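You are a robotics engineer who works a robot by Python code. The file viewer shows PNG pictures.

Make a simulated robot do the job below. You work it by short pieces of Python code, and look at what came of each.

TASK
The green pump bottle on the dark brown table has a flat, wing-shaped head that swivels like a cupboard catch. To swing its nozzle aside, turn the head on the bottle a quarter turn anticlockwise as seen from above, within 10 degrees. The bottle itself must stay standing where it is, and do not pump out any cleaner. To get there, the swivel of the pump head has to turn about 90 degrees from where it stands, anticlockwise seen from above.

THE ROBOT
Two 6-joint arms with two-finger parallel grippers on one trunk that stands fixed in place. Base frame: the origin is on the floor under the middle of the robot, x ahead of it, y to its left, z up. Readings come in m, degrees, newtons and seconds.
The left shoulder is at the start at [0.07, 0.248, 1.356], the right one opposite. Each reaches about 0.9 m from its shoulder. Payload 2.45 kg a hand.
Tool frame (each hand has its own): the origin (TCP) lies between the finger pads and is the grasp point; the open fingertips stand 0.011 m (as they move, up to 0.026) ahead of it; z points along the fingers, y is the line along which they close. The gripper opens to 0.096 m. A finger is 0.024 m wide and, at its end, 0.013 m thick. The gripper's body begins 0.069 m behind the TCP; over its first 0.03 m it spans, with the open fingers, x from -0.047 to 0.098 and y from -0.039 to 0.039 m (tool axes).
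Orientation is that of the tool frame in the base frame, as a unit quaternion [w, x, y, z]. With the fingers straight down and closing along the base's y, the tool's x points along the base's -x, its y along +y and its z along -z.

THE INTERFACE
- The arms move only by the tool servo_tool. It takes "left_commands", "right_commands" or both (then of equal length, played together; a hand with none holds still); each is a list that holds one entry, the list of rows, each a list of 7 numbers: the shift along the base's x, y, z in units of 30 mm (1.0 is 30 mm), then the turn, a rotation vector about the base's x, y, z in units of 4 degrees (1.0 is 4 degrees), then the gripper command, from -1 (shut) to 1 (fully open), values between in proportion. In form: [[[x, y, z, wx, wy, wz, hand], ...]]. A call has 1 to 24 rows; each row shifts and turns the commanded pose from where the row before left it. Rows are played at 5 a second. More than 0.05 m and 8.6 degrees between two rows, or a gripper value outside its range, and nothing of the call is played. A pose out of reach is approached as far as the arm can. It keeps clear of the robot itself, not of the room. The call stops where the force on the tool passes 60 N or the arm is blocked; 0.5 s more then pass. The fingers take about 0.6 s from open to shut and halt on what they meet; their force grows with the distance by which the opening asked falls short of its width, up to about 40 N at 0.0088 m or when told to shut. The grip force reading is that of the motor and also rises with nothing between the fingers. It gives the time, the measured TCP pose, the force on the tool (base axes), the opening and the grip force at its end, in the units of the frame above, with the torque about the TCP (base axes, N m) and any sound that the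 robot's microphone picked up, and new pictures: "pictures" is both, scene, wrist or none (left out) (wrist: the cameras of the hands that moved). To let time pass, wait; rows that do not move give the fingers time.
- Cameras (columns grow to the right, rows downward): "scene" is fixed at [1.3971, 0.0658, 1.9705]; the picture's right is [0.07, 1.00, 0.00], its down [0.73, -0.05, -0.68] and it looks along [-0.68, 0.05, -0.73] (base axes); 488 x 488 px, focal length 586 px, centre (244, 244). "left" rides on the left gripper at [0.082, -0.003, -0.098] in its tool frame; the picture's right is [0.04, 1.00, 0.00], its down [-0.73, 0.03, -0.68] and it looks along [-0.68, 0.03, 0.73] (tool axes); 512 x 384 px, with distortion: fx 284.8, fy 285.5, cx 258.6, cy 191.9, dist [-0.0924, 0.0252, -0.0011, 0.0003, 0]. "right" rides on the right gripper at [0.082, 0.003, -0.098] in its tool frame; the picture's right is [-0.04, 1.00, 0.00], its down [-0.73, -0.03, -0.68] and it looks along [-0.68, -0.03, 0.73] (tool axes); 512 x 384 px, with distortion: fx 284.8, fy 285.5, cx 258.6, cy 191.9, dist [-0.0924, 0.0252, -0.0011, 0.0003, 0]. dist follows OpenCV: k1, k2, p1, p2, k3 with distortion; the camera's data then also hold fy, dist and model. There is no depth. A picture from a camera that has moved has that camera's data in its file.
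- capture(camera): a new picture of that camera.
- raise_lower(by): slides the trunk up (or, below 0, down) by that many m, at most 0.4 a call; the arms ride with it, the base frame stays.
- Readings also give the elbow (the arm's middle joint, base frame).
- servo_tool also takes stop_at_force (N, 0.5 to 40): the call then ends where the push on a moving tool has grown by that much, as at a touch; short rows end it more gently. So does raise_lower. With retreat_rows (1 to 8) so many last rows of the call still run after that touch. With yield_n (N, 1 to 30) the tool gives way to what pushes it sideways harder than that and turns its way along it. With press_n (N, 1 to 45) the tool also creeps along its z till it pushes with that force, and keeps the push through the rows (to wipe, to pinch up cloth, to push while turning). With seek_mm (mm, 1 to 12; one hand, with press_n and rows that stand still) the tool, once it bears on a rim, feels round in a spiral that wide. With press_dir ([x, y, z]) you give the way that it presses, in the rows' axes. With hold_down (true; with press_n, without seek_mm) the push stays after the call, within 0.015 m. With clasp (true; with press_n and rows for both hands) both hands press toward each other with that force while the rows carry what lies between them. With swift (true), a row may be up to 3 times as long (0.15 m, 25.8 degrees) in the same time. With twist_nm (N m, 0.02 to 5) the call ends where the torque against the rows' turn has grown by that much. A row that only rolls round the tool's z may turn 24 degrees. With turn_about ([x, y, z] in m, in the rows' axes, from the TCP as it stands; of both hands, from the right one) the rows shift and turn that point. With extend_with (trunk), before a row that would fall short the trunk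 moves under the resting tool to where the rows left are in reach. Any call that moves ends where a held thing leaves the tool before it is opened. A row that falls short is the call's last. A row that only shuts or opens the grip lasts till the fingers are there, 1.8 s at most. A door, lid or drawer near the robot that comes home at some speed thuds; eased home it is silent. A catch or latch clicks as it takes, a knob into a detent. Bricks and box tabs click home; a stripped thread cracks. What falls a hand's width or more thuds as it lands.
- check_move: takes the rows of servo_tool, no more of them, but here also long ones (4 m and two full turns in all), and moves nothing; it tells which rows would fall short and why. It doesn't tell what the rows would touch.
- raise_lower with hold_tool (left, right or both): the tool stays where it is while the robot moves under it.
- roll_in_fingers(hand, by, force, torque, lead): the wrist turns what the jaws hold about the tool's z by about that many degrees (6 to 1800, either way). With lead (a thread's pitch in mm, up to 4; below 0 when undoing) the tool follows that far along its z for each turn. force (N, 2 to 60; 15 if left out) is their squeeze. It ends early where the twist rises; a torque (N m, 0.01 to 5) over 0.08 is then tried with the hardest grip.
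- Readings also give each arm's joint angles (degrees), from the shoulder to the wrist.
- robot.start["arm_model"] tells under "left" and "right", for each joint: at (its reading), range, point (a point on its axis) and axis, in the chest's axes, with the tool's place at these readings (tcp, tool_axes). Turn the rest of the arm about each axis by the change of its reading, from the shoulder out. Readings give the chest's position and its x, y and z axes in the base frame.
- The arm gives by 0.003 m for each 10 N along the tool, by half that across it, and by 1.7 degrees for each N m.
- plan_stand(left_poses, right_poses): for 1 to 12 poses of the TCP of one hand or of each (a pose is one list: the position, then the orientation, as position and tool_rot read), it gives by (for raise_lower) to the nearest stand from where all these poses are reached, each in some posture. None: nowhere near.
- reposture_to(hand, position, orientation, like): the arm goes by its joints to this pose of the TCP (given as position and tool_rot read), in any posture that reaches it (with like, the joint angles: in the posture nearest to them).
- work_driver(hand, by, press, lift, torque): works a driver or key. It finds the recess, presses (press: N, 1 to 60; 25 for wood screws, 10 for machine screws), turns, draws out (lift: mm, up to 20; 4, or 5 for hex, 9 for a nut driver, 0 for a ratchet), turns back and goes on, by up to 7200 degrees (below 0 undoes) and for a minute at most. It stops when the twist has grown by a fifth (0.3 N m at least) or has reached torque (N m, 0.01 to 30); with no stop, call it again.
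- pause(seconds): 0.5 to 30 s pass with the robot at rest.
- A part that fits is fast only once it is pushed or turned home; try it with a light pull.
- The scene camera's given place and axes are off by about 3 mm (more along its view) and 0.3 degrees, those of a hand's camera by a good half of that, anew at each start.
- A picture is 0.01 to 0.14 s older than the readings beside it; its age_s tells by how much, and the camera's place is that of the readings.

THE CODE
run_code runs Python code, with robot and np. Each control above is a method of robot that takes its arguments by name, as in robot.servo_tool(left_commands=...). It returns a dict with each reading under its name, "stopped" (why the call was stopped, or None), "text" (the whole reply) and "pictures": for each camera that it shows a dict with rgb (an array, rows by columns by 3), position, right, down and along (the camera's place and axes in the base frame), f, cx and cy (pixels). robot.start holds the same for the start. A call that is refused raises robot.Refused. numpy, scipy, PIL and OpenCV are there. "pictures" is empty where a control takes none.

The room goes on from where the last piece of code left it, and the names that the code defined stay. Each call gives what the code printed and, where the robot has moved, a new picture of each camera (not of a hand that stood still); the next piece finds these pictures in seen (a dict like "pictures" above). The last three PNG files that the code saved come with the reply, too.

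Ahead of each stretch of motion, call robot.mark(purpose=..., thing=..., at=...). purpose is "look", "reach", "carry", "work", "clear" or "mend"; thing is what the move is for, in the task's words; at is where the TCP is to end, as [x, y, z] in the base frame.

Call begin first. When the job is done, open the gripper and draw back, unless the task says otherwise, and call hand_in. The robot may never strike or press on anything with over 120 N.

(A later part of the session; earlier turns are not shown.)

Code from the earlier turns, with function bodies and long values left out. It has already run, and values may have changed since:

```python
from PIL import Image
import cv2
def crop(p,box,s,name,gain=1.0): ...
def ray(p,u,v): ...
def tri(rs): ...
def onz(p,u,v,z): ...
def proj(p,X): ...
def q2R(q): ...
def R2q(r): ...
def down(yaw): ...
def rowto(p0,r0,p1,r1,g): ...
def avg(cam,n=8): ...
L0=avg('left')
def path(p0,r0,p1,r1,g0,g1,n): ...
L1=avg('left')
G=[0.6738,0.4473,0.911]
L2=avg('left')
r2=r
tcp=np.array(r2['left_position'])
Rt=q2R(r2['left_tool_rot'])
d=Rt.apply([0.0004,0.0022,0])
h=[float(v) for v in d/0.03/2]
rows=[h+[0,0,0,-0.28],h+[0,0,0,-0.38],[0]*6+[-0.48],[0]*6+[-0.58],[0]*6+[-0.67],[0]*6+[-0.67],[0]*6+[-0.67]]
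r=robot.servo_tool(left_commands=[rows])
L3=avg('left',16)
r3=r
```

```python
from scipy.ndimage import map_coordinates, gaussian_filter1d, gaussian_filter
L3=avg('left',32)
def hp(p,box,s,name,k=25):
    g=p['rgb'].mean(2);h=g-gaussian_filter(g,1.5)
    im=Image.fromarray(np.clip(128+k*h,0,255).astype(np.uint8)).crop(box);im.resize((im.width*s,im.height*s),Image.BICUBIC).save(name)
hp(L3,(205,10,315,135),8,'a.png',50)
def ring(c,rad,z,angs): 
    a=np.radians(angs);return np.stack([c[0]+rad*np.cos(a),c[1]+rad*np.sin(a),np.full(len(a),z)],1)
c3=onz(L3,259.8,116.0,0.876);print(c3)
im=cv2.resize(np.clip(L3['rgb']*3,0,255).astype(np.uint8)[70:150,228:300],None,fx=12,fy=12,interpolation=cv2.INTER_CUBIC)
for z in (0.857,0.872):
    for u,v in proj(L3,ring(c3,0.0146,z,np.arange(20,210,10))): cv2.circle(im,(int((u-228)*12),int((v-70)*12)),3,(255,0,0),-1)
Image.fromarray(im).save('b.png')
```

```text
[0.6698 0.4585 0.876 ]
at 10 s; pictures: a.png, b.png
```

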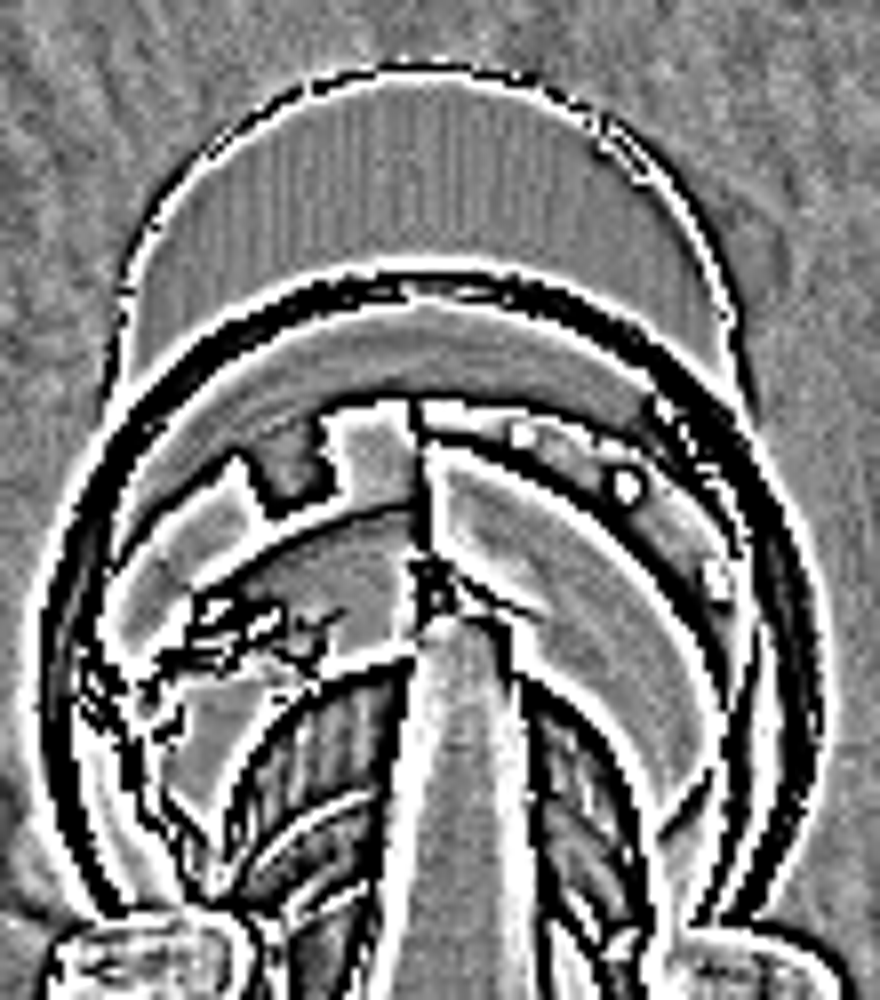

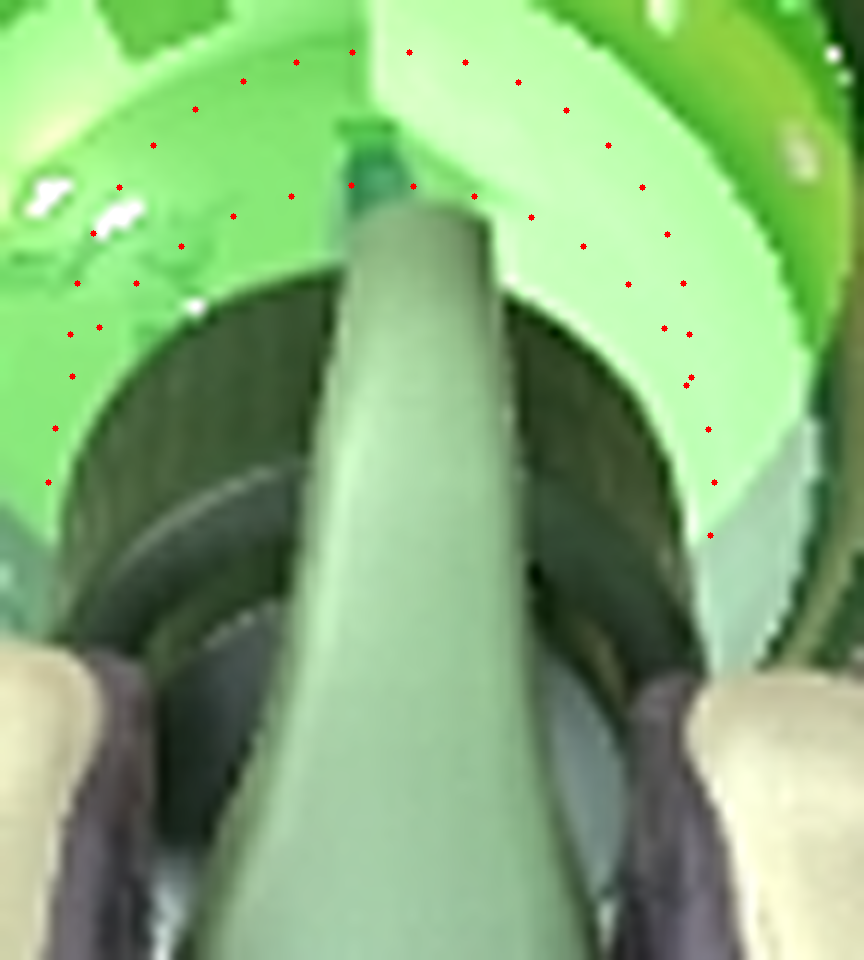

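```python
import matplotlib; matplotlib.use('Agg'); import matplotlib.pyplot as plt
c3=onz(L3,260.0,134.5,0.876);print(c3)
im=cv2.resize(np.clip(L3['rgb']*2.5,0,255).astype(np.uint8)[10:150,200:320],None,fx=7,fy=7,interpolation=cv2.INTER_CUBIC)
for rad,z in ((0.0146,0.857),(0.0146,0.872),(0.033,0.755),(0.033,0.80)):
    for u,v in proj(L3,ring(c3,rad,z,np.arange(23,210,10))): cv2.circle(im,(int((u-200)*7),int((v-10)*7)),2,(255,0,0),-1)
Image.fromarray(im).save('b.png')
def prof(p,c,rad,zs,angs):
    g=p['rgb'].mean(2);out=[]
    for z in zs:
        uv=proj(p,ring(c,rad,z,angs));out.append(map_coordinates(g,[uv[:,1]-.5,uv[:,0]-.5],order=3))
    return np.array(out)
angs=np.arange(43,183,0.25)
fig,ax=plt.subplots(2,1,figsize=(12,7))
for p,c in ((L3,c3),(L2,onz(L2,263.7,134.0,0.876))):
    a=prof(p,c,0.0146,np.linspace(.861,.869,9),angs).mean(0);ax[0].plot(angs,a-gaussian_filter1d(a,14))
    b=prof(p,c,0.032,np.linspace(.765,.795,16),angs).mean(0);ax[1].plot(angs,b-gaussian_filter1d(b,12))
ax[0].set_ylim(-2,2);ax[1].set_ylim(-1,1);plt.savefig('a.png')
```

```text
Traceback (most recent call last):
  File "code11", line 2, in <module>
    import matplotlib; matplotlib.use('Agg'); import matplotlib.pyplot as plt
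    ^^^^^^^^^^^^^^^^^
ModuleNotFoundError: No module named 'matplotlib'
at 10 s; pictures: none, as the robot has not moved
```

```python
c3=onz(L3,260.0,134.5,0.876);print(c3)
im=cv2.resize(np.clip(L3['rgb']*2.5,0,255).astype(np.uint8)[10:150,200:320],None,fx=7,fy=7,interpolation=cv2.INTER_CUBIC)
for rad,z in ((0.0146,0.857),(0.0146,0.872),(0.033,0.755),(0.033,0.80)):
    for u,v in proj(L3,ring(c3,rad,z,np.arange(23,210,10))): cv2.circle(im,(int((u-200)*7),int((v-10)*7)),2,(255,0,0),-1)
Image.fromarray(im).save('b.png')
def prof(p,c,rad,zs,angs):
    g=p['rgb'].mean(2);out=[]
    for z in zs:
        uv=proj(p,ring(c,rad,z,angs));out.append(map_coordinates(g,[uv[:,1]-.5,uv[:,0]-.5],order=3))
    return np.array(out)
def plot(panels,x,name):
    W,H=1200,300;im=np.full((H*len(panels),W,3),255,np.uint8)
    X=(x-x[0])/(x[-1]-x[0])*W
    for k,(ys,lim) in enumerate(panels):
        for t in np.arange(np.ceil(x[0]/10)*10,x[-1],10):
            u=int((t-x[0])/(x[-1]-x[0])*W);cv2.line(im,(u,k*H),(u,k*H+H),(220,220,220));cv2.putText(im,str(int(t)),(u,k*H+15),0,.45,(0,0,0))
        for y,col in zip(ys,[(255,0,0),(0,0,255),(0,160,0),(0,0,0)]):
            cv2.polylines(im,[np.stack([X,k*H+H/2-np.clip(y/lim,-1,1)*H/2],1).astype(np.int32)],False,col,1,cv2.LINE_AA)
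    Image.fromarray(im).save(name)
angs=np.arange(43,183,0.25)
A=[];B=[]
for p,c in ((L3,c3),(L2,onz(L2,263.7,133.7,0.876))):
    a=prof(p,c,0.0146,np.linspace(.861,.869,9),angs).mean(0);A.append(a-gaussian_filter1d(a,14))
    b=prof(p,c,0.032,np.linspace(.765,.795,16),angs).mean(0);B.append(b-gaussian_filter1d(b,12))
plot([(A,2),(B,.6)],angs,'a.png')
for b in B:
    m=(angs>70)&(angs<156)
    sp=[(abs(np.sum(b[m]*np.exp(1j*np.radians(angs[m])*n)))/m.sum(),n) for n in range(24,140,2)]
    print(sorted(sp)[::-1][:6])
```

```text
[0.6746 0.4486 0.876 ]
[(np.float64(0.05418904547482375), 46), (np.float64(0.05120102527840029), 48), (np.float64(0.04702128886215487), 54), (np.float64(0.04588100661556355), 44), (np.float64(0.041409295497187346), 84), (np.float64(0.03710842435076985), 38)]
[(np.float64(0.047395804633523185), 68), (np.float64(0.0466271107959691), 70), (np.float64(0.044431582248409054), 46), (np.float64(0.04000106355412617), 44), (np.float64(0.03295236247655301), 102), (np.float64(0.03193427697434412), 72)]
at 10 s; pictures: b.png, a.png
```

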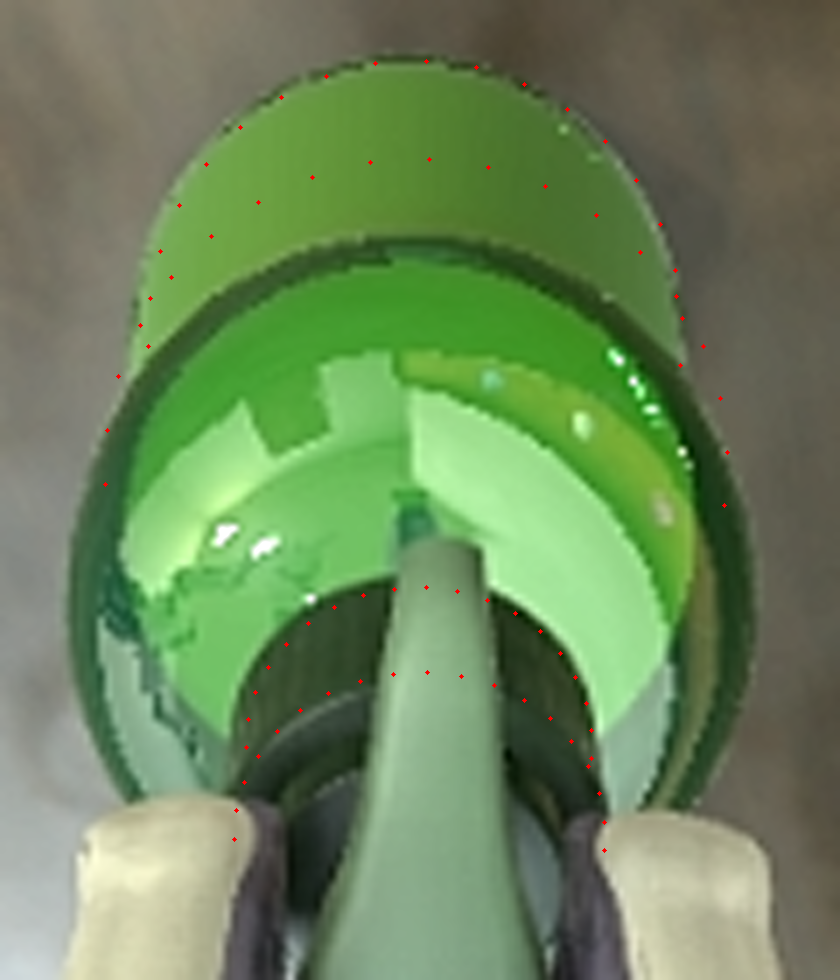

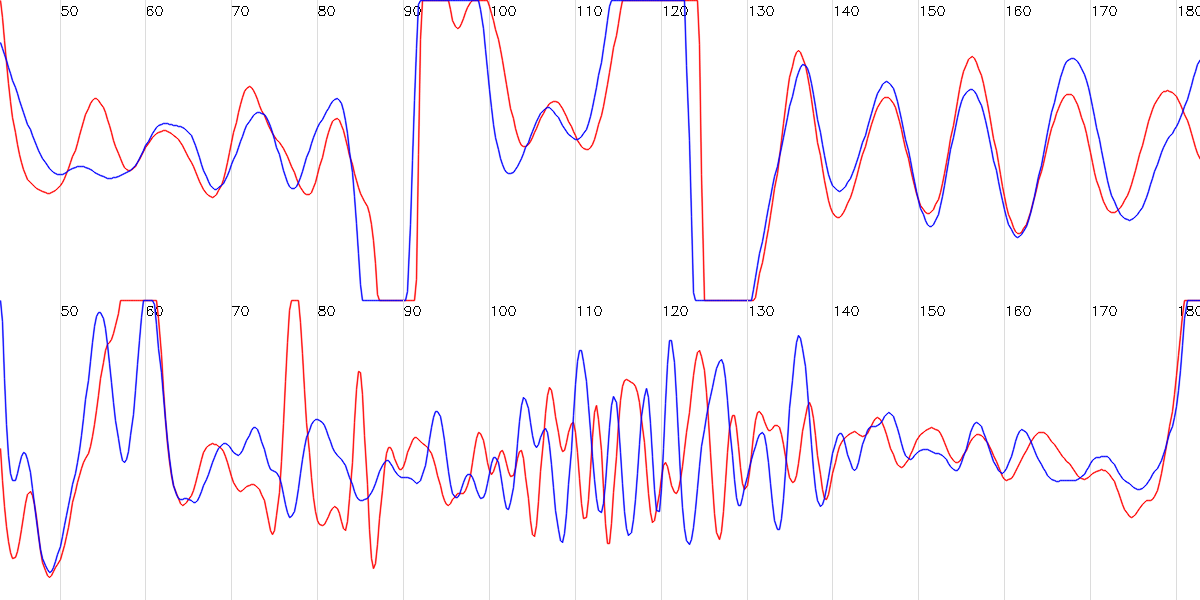

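```python
robot.mark(purpose='work',thing='pump head of the green bottle',at=[float(v) for v in r['left_position']])
rows=[[0,0,0,0,0,a/4,-0.67] for a in (2.5,5,5,2.5)]
r=robot.servo_tool(left_commands=[rows],twist_nm=0.4);print(r['text'])
L4=avg('left',32);r4=r
def yaw(r): 
    x=q2R(r['left_tool_rot']).apply([1,0,0]);return np.degrees(np.arctan2(x[1],x[0]))%360
print(yaw(r3),yaw(r4))
A=[]
for p in (L3,L4):
    c=onz(p,260.0,134.5,0.876)
    a=prof(p,c,0.0148,np.linspace(.860,.869,9),angs).mean(0);A.append(a-gaussian_filter1d(a,14))
plot([(A,2)],angs,'a.png')
crop(L4,(180,0,340,210),5,'b.png',2.0)
```

```text
t: 11.3
left_position: [0.6748, 0.4485, 0.912]
left_tool_rot: [0.0, 0.44, 0.898, 0.001]
left_ft_force: [0.6, -0.8, 0.3]
left_ft_torque: [0.0, -0.06, -0.01]
left_width: 0.0204
left_grasp_force: 15.5
left_joint angles: [108.7, 20.1, 0.0, 55.8, -8.1, -51.7, -66.3]
left_elbow: [0.4128, 0.3765, 1.2876]
right_position: [0.5627, -0.2483, 1.0389]
right_tool_rot: [-0.001, 0.0, 1.0, -0.001]
right_ft_force: [0.0, 0.6, -0.6]
right_ft_torque: [0.02, 0.0, -0.01]
right_width: 0.0961
right_grasp_force: 0.1
right_joint angles: [139.4, -0.1, 0.0, 100.4, 0.0, -38.8, 0.0]
right_elbow: [0.3377, -0.2468, 1.4697]
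left joints allow a turn about the tool's z of: [100.0, -240.0]
trunk travel left (down, up): [-0.69, 0.15]
chest position: [0.0047, 0.0015, 1.2044]
chest axes: [[1.0, 0.0, -0.0046], [0.0, 1.0, -0.0007], [0.0046, 0.0007, 1.0]]
112.84242536836263 127.79239529688526
at 11 s; pictures: scene, left, a.png, b.png
```

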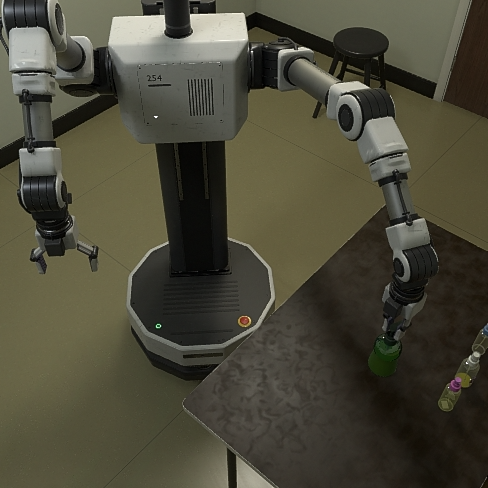

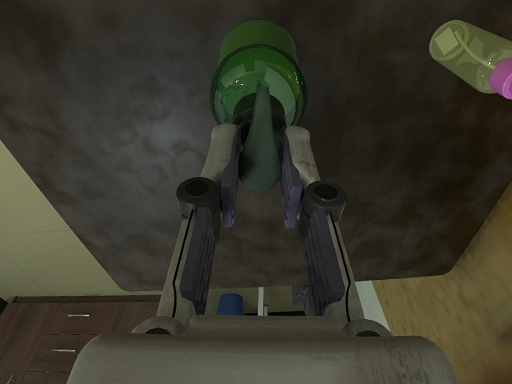

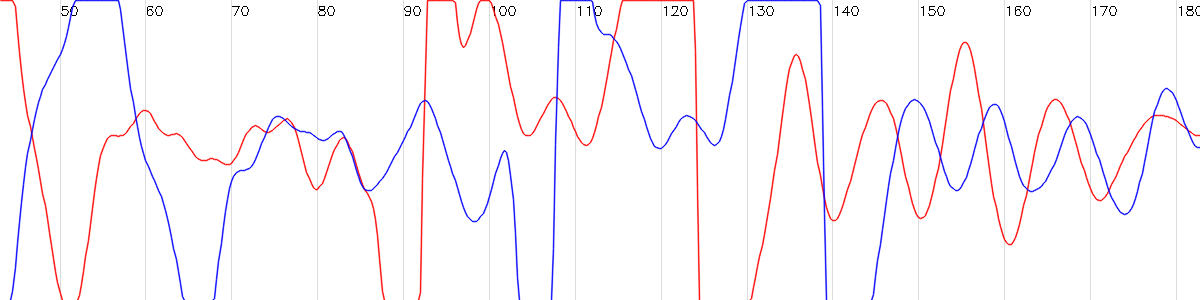

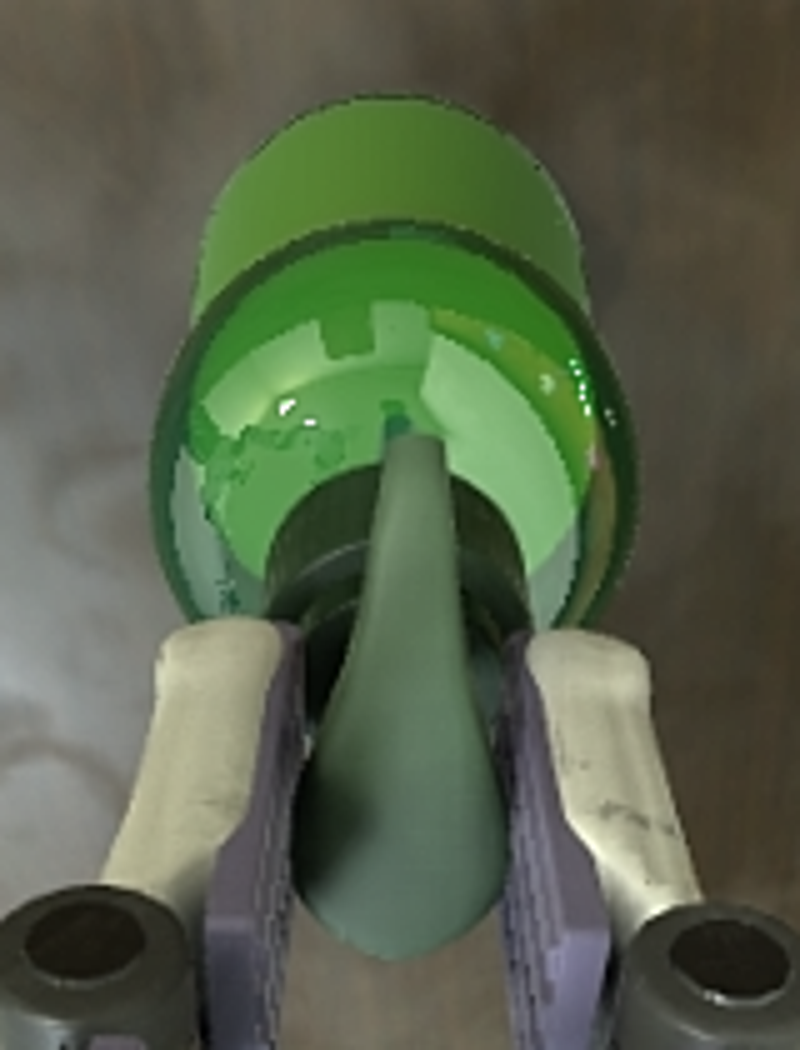

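```python
L4=avg('left',96)
print(robot.capture(camera='left')['text'])
def big(p,box,s,gain): 
    im=Image.fromarray(np.clip(p['rgb']*gain,0,255).astype(np.uint8)).crop(box);return np.array(im.resize((im.width*s,im.height*s),Image.LANCZOS))
Image.fromarray(np.vstack([big(p,(228,76,292,126),12,4.5) for p in (L3,L4)])).save('a.png')
rel=np.arange(-85,85,0.2);U=[]
for p,rr in ((L2,r2),(L3,r3),(L4,r4)):
    c=onz(p,*((263.7,133.7) if p is L2 else (260.0,134.5)),0.876)
    u=prof(p,c,0.0148,np.linspace(.850,.876,200),rel+yaw(rr))
    U.append(np.clip(128+40*(u-gaussian_filter1d(u,20,axis=1)),0,255))
Image.fromarray(np.vstack(U).astype(np.uint8)).save('b.png')
d=(L4['rgb']-L3['rgb']).mean(2)
im=Image.fromarray(np.clip(128+10*d,0,255).astype(np.uint8)).crop((200,10,320,150));im.resize((840,980),Image.BICUBIC).save('c.png')
```

```text
taken
at 11 s; pictures: a.png, b.png, c.png
```

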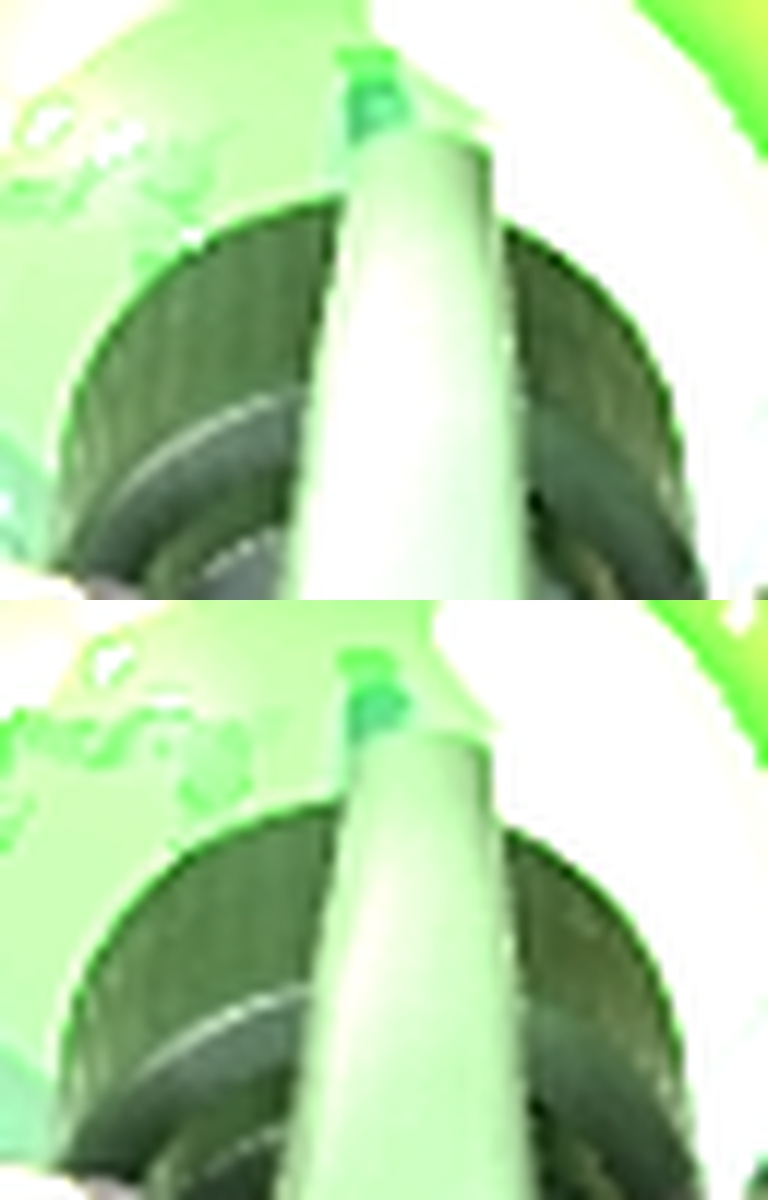

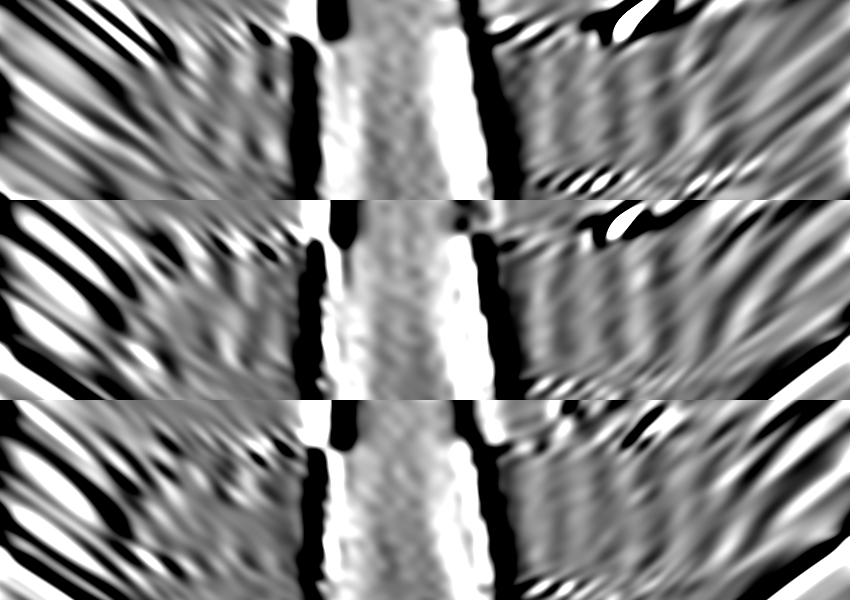

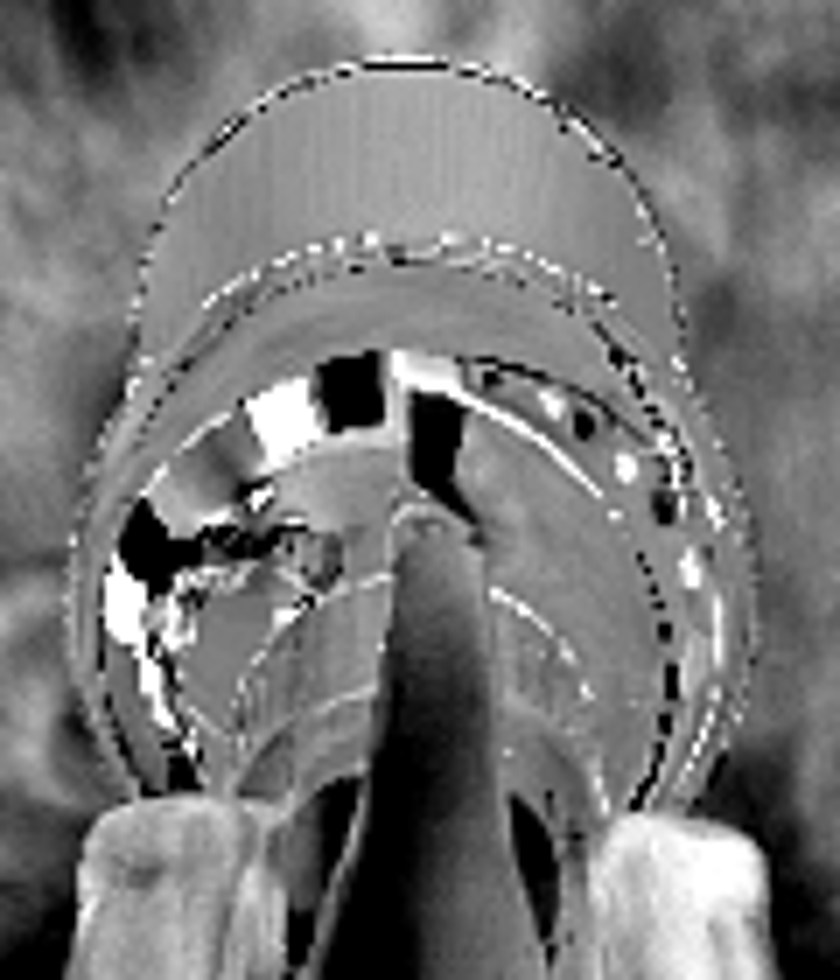

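```python
rows=[[0,0,0,0,0,a/4,-0.67] for a in (2,2,0,0)]
r=robot.servo_tool(left_commands=[rows]);print(r['text'])
L5=avg('left',64);r5=r
print(yaw(r5))
def ribs(items,name='b.png'):
    U=[];A=[]
    for p,rr in items:
        c=onz(p,260.0,134.5,0.876)
        u=prof(p,c,0.0148,np.linspace(.850,.876,160),rel+yaw(rr))
        h=u-gaussian_filter1d(u,20,axis=1)
        U.append(np.clip(128+40*h,0,255));a=h[55:120].mean(0);A.append(a)
        m=(rel>=20)&(rel<60);zz=np.mean(a[m]*np.exp(1j*np.radians(rel[m])*36))
        print('yaw %.1f phase %.2f amp %.2f'%(yaw(rr),np.degrees(np.angle(zz))/36%10,abs(zz)))
    Image.fromarray(np.vstack(U).astype(np.uint8)).save(name)
    plot([(A[-4:],2)],rel,'a.png')
ribs([(L3,r3),(L4,r4),(L5,r5)])
```

```text
t: 12.2
left_position: [0.6744, 0.4488, 0.912]
left_tool_rot: [0.002, 0.409, 0.913, 0.002]
left_ft_force: [0.5, -0.5, 1.2]
left_mean force: [0.26, -0.47, 1.26]
left_ft_torque: [0.0, -0.03, 0.03]
left_width: 0.0204
left_grasp_force: 15.2
left_joint angles: [108.8, 20.2, 0.0, 56.0, -8.1, -51.5, -62.3]
left_elbow: [0.4118, 0.3775, 1.2889]
right_position: [0.5626, -0.2484, 1.039]
right_tool_rot: [-0.001, 0.0, 1.0, -0.001]
right_ft_force: [0.5, -0.3, -0.2]
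right_mean force: [0.05, -0.01, 0.2]
right_ft_torque: [-0.01, -0.02, 0.01]
right_width: 0.0961
right_grasp_force: 0.1
right_joint angles: [139.4, -0.1, 0.0, 100.4, 0.0, -38.8, 0.0]
right_elbow: [0.3377, -0.2468, 1.4697]
left joints allow a turn about the tool's z of: [110.0, -230.0]
trunk travel left (down, up): [-0.69, 0.15]
chest position: [0.0047, 0.0014, 1.2044]
chest axes: [[1.0, 0.0, -0.0045], [0.0, 1.0, -0.0006], [0.0045, 0.0006, 1.0]]
131.73744470041729
yaw 112.8 phase 2.78 amp 0.50
yaw 127.8 phase 1.02 amp 0.32
yaw 131.7 phase 7.90 amp 0.37
at 12 s; pictures: scene, left, b.png, a.png
```

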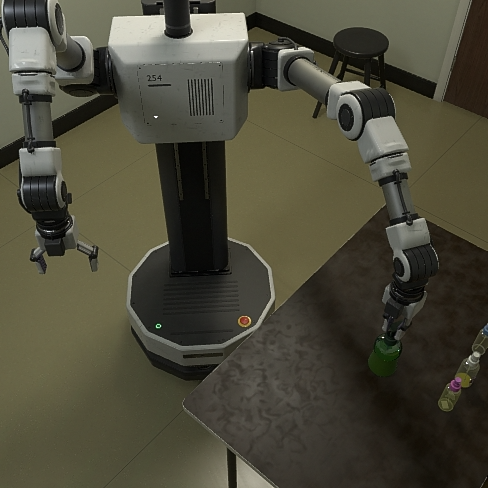

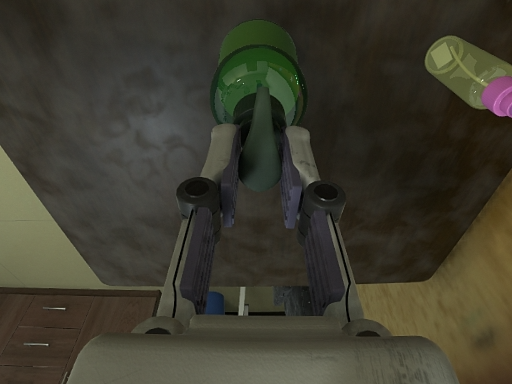

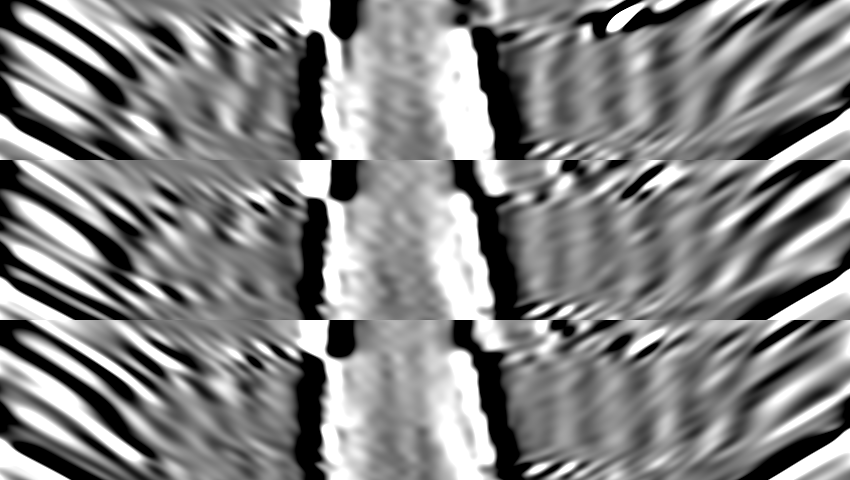

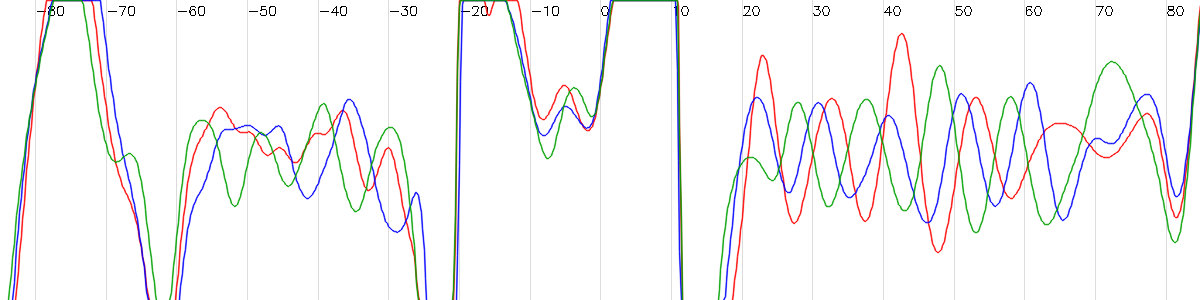

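```python
rows=[[0,0,dz/30,0,0,a/4,-0.67] for a,dz in ((1,-.5),(4,0),(5,0),(4,0),(1,0))]
r=robot.servo_tool(left_commands=[rows]);print(r['text'])
L6=avg('left',64);r6=r
ribs([(L3,r3),(L4,r4),(L5,r5),(L6,r6)])
Image.fromarray(np.hstack([big(p,(205,10,315,200),5,2.2) for p in (L3,L6)])).save('c.png')
```

```text
t: 13.5
left_position: [0.6747, 0.4469, 0.912]
left_tool_rot: [0.001, 0.287, 0.958, 0.0]
left_ft_force: [0.1, -0.7, 1.6]
left_ft_torque: [-0.02, -0.01, -0.04]
left_width: 0.0204
left_grasp_force: 15.4
left_joint angles: [108.6, 20.1, 0.0, 55.6, -7.9, -51.9, -47.6]
left_elbow: [0.4125, 0.3795, 1.2874]
right_position: [0.5626, -0.2484, 1.039]
right_tool_rot: [-0.001, 0.0, 1.0, -0.001]
right_ft_force: [-0.3, -0.5, -0.3]
right_ft_torque: [-0.03, -0.01, -0.03]
right_width: 0.0961
right_grasp_force: 0.0
right_joint angles: [139.4, -0.1, 0.0, 100.4, 0.0, -38.8, 0.0]
right_elbow: [0.3377, -0.2468, 1.4697]
left joints allow a turn about the tool's z of: [120.0, -220.0]
trunk travel left (down, up): [-0.69, 0.15]
chest position: [0.0047, 0.0015, 1.2044]
chest axes: [[1.0, 0.0, -0.0046], [0.0, 1.0, -0.0006], [0.0046, 0.0006, 1.0]]
yaw 112.8 phase 2.78 amp 0.50
yaw 127.8 phase 1.02 amp 0.32
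yaw 131.7 phase 7.90 amp 0.37
yaw 146.6 phase 2.11 amp 0.39
at 13 s; pictures: scene, left, b.png, a.png, c.png
```

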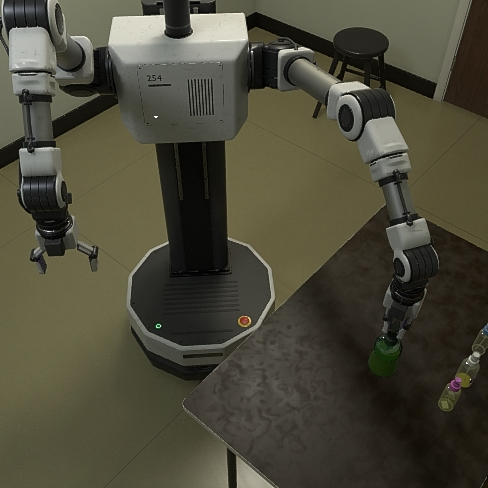

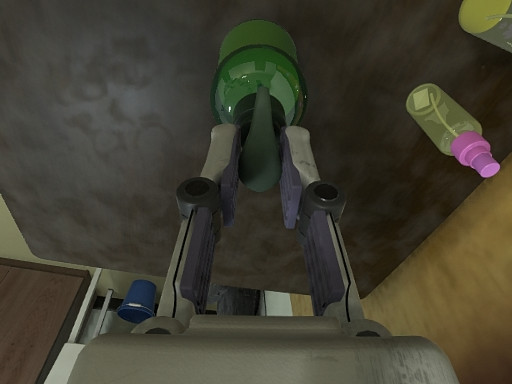

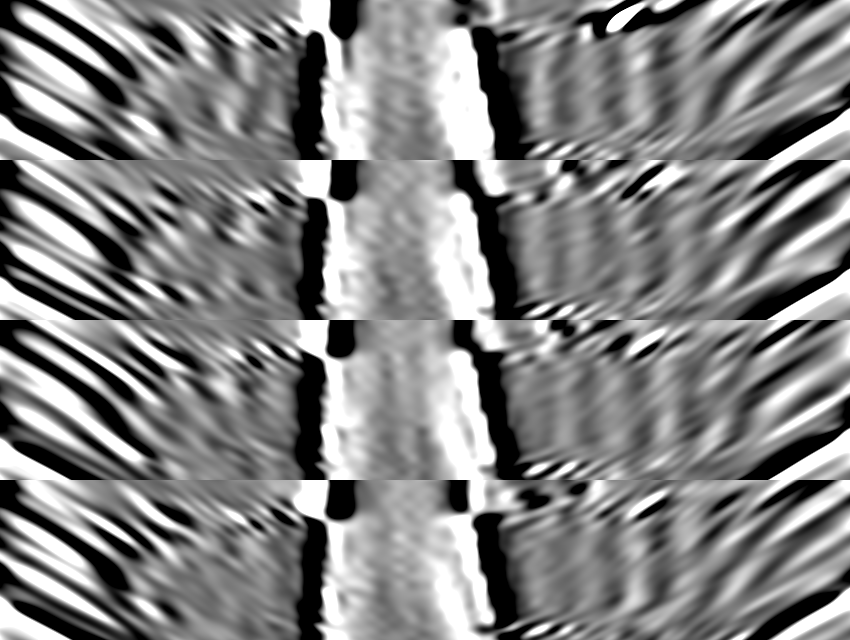

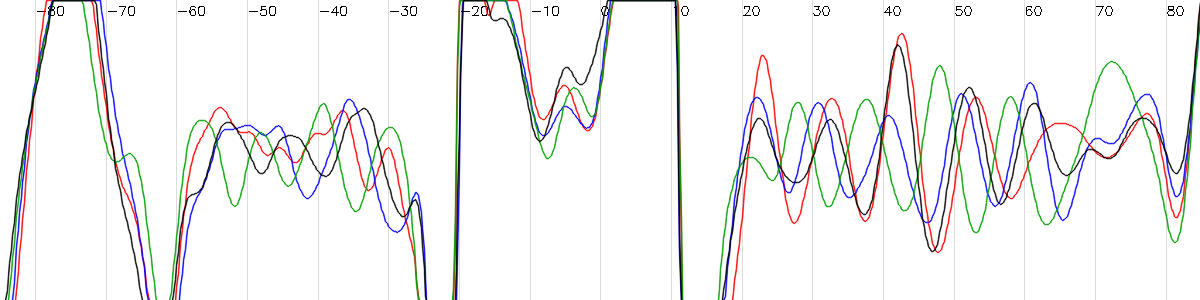

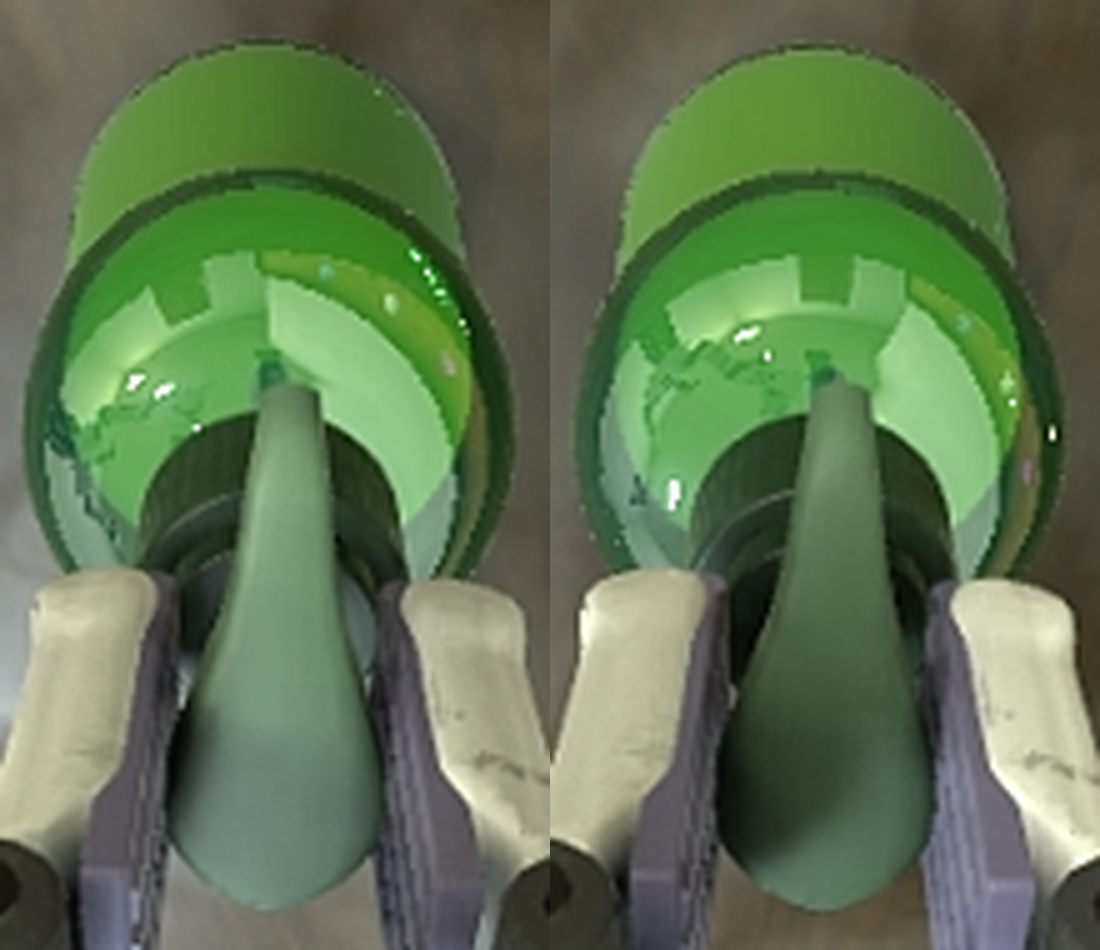

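```python
rows=[[0,0,0,0,0,a/4,-0.67] for a in (4,4,0,0)]
r=robot.servo_tool(left_commands=[rows]);print(r['text'])
L7=avg('left',64);r7=r
ribs([(L3,r3),(L4,r4),(L5,r5),(L6,r6),(L7,r7)])
```

```text
t: 14.3
left_position: [0.6747, 0.4466, 0.9119]
left_tool_rot: [0.0, 0.218, 0.976, 0.001]
left_ft_force: [1.2, -0.2, 1.2]
left_mean force: [0.51, -0.15, 0.86]
left_ft_torque: [0.05, 0.04, -0.03]
left_width: 0.0204
left_grasp_force: 15.7
left_joint angles: [108.6, 20.1, 0.0, 55.6, -8.0, -51.9, -39.3]
left_elbow: [0.4104, 0.3757, 1.2844]
right_position: [0.5626, -0.2483, 1.039]
right_tool_rot: [-0.001, 0.0, 1.0, -0.001]
right_ft_force: [0.4, -0.1, -0.6]
right_mean force: [-0.17, 0.03, -0.29]
right_ft_torque: [0.01, -0.01, 0.0]
right_width: 0.0961
right_grasp_force: 0.1
right_joint angles: [139.4, -0.1, 0.0, 100.4, 0.0, -38.8, 0.0]
right_elbow: [0.3377, -0.2468, 1.4697]
left joints allow a turn about the tool's z of: [130.0, -210.0]
trunk travel left (down, up): [-0.69, 0.15]
chest position: [0.0047, 0.0015, 1.2044]
chest axes: [[1.0, 0.0, -0.0045], [0.0, 1.0, -0.0007], [0.0045, 0.0007, 1.0]]
yaw 112.8 phase 2.78 amp 0.50
yaw 127.8 phase 1.02 amp 0.32
yaw 131.7 phase 7.90 amp 0.37
yaw 146.6 phase 2.11 amp 0.39
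yaw 154.8 phase 4.28 amp 0.31
at 14 s; pictures: scene, left, b.png, a.png
```

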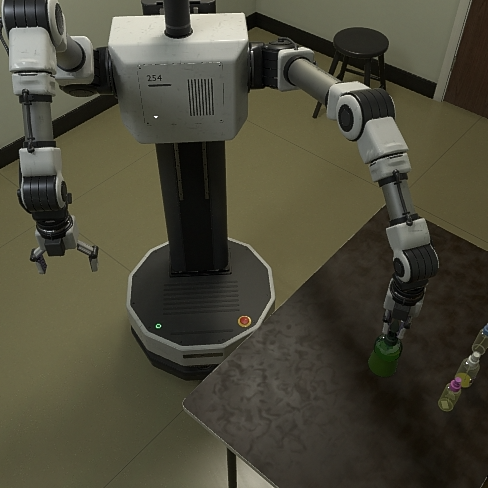

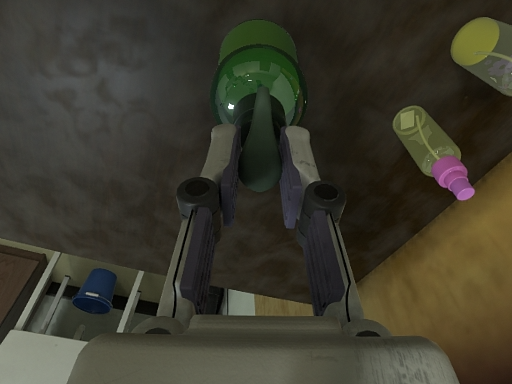

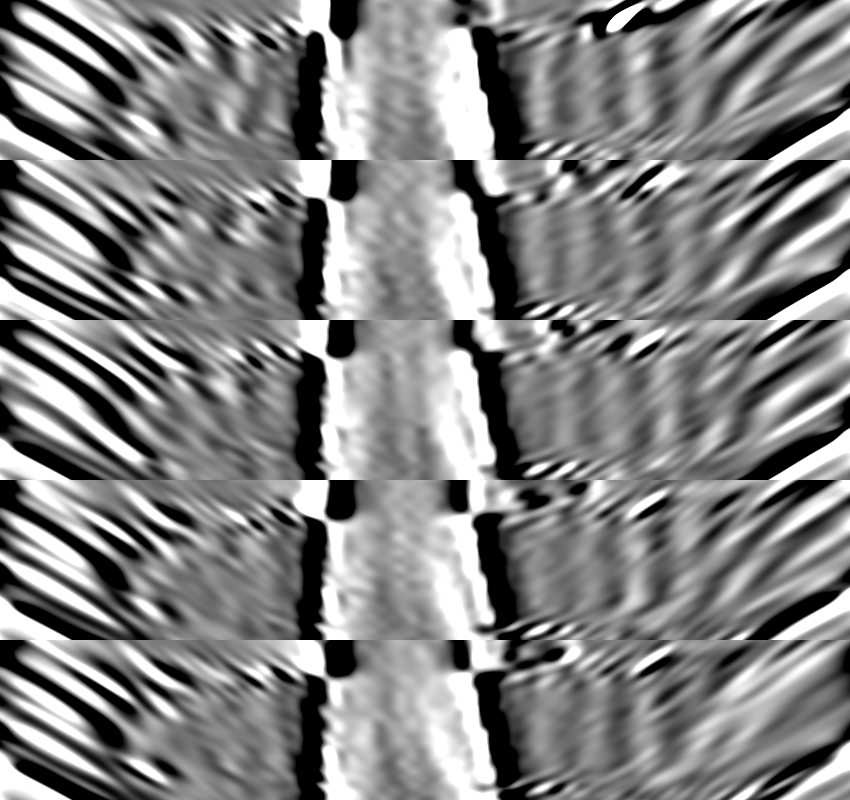

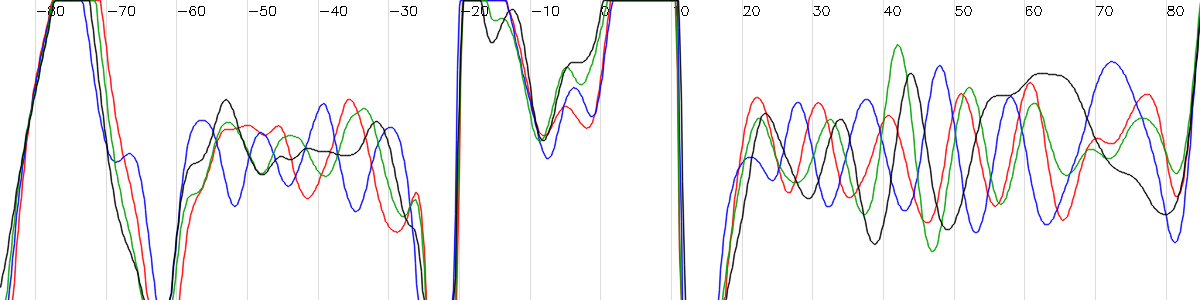

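```python
rows=[[0,0,dz/30,0,0,a/4,-0.67] for a,dz in ((2,-.35),(4,0),(5,0),(5,0),(5,0),(4,0),(2,0))]
r=robot.servo_tool(left_commands=[rows],twist_nm=0.4);print(r['stopped'],r['left_position'],r['left_ft_force'],r['left_ft_torque'])
L8=avg('left',64);r8=r
ribs([(L5,r5),(L6,r6),(L7,r7),(L8,r8)])
Image.fromarray(np.hstack([big(p,(205,10,315,200),5,2.2) for p in (L3,L8)])).save('c.png')
```

```text
None [0.6745, 0.447, 0.912] [1.1, -1.1, 2.7] [0.0, -0.02, 0.02]
yaw 131.7 phase 7.90 amp 0.37
yaw 146.6 phase 2.11 amp 0.39
yaw 154.8 phase 4.28 amp 0.31
yaw 181.8 phase 5.25 amp 0.34
at 16 s; pictures: scene, left, b.png, a.png, c.png
```

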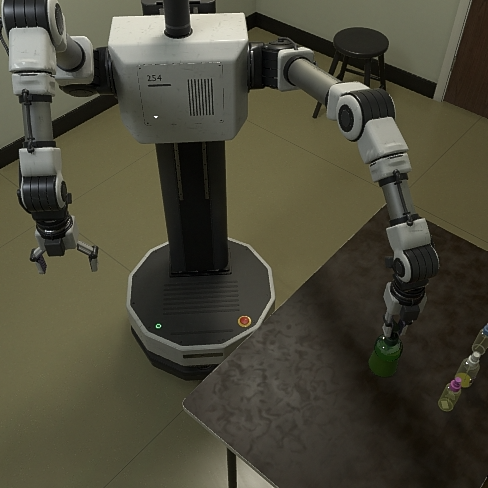

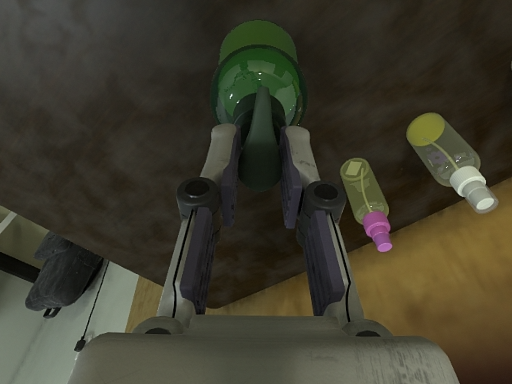

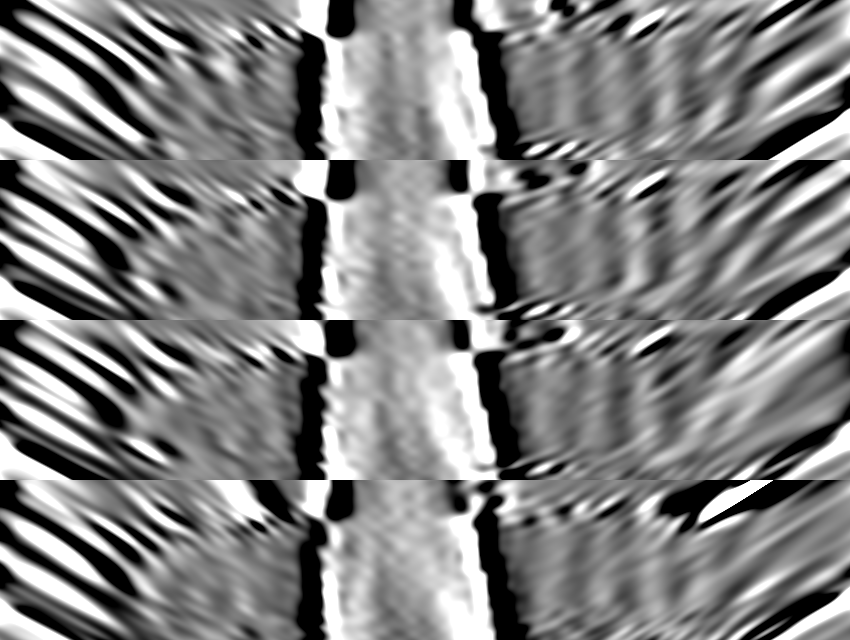

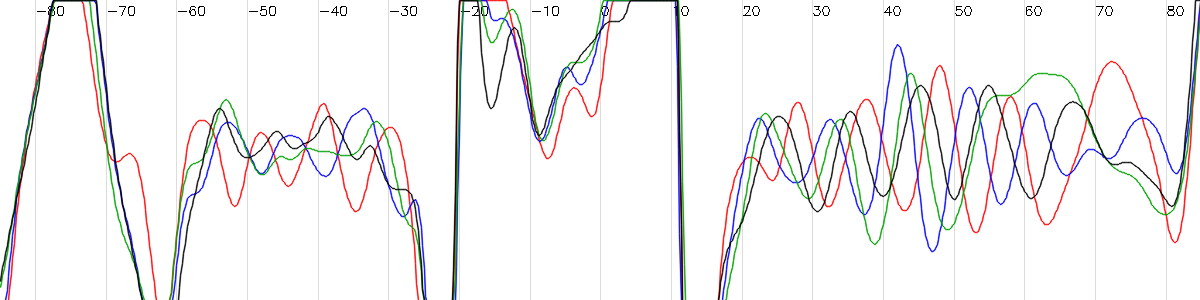

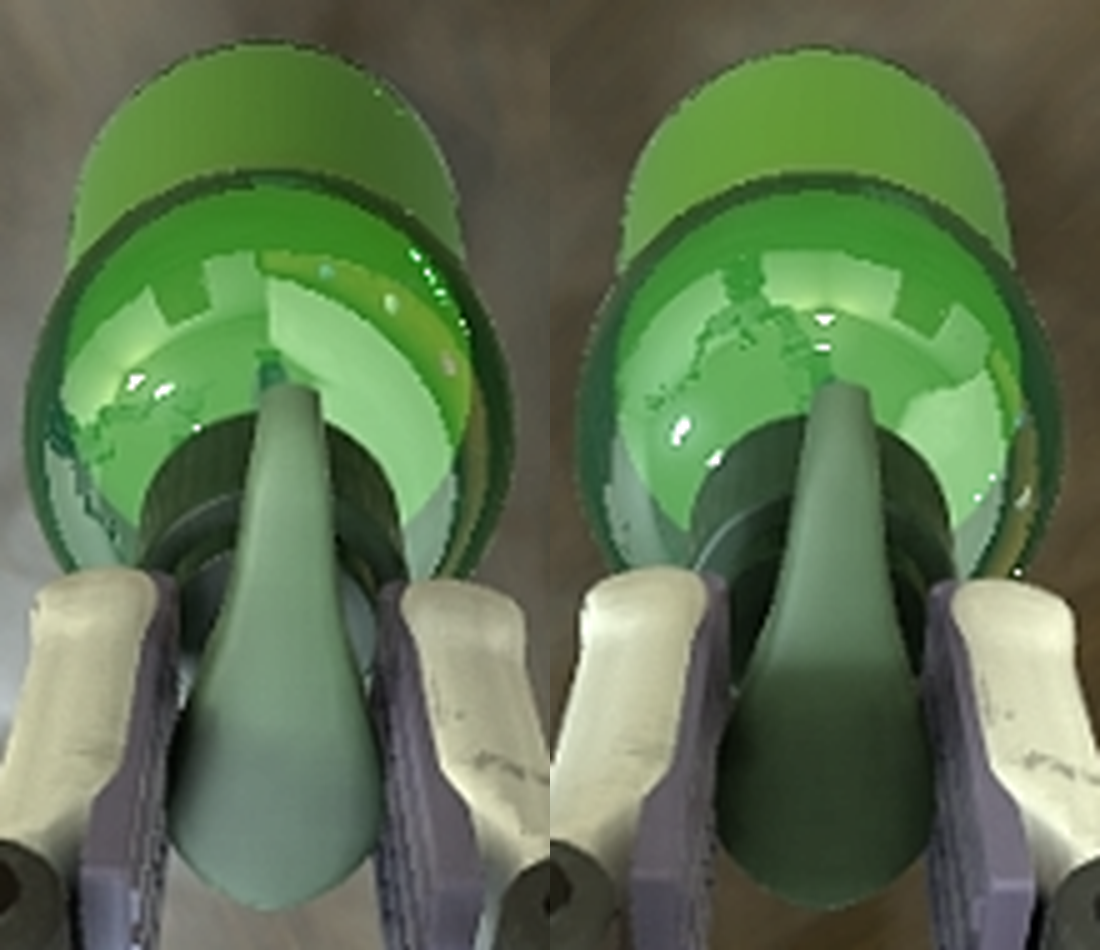

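```python
rows=[[0,0,0,0,0,a/4,-0.67] for a in (2,4,5,5,4.5,3,1.5)]
r=robot.servo_tool(left_commands=[rows],twist_nm=0.4);print(r['text'])
L9=avg('left',64);r9=r
ribs([(L6,r6),(L7,r7),(L8,r8),(L9,r9)])
# rib phase by world angle, all pictures
allp=[(L3,r3),(L4,r4),(L5,r5),(L6,r6),(L7,r7),(L8,r8),(L9,r9)]
W=np.arange(50,275,0.2);U=[]
for p,rr in allp:
    c=onz(p,260.0,134.5,0.876)
    u=prof(p,c,0.0147,np.linspace(.858,.870,70),W)
    h=np.clip(128+50*(gaussian_filter1d(u-gaussian_filter1d(u,20,axis=1),10,axis=0)),0,255)
    d=W-yaw(rr);h[:,~(((d>18)&(d<62))|((d<-27)&(d>-60)))]=128
    h[-3:]=0;h[-10:,::50]=255
    U.append(h)
Image.fromarray(np.vstack(U).astype(np.uint8)).save('b.png')
Image.fromarray(np.hstack([big(p,(205,10,315,200),5,2.2) for p in (L3,L9)])).save('c.png')
```

```text
t: 17.8
left_position: [0.6756, 0.4462, 0.911]
left_tool_rot: [-0.001, -0.234, 0.972, 0.003]
left_ft_force: [0.7, 0.6, 3.6]
left_ft_torque: [0.02, -0.06, -0.02]
left_width: 0.0204
left_grasp_force: 15.2
left_joint angles: [108.5, 20.0, 0.0, 55.5, -8.2, -52.1, 13.1]
left_elbow: [0.4128, 0.3742, 1.2866]
right_position: [0.5625, -0.2484, 1.039]
right_tool_rot: [-0.001, 0.0, 1.0, -0.001]
right_ft_force: [0.5, -0.5, 0.5]
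right_ft_torque: [-0.01, 0.01, -0.01]
right_width: 0.0961
right_grasp_force: 0.0
right_joint angles: [139.4, -0.1, 0.0, 100.4, 0.0, -38.9, 0.0]
right_elbow: [0.3377, -0.2468, 1.4697]
left joints allow a turn about the tool's z of: [180.0, -160.0]
trunk travel left (down, up): [-0.69, 0.15]
chest position: [0.0045, 0.0014, 1.2044]
chest axes: [[1.0, 0.0, -0.0044], [0.0, 1.0, -0.0006], [0.0044, 0.0006, 1.0]]
yaw 146.6 phase 2.11 amp 0.39
yaw 154.8 phase 4.28 amp 0.31
yaw 181.8 phase 5.25 amp 0.34
yaw 207.1 phase 8.90 amp 0.11
at 18 s; pictures: scene, left, a.png, b.png, c.png
```

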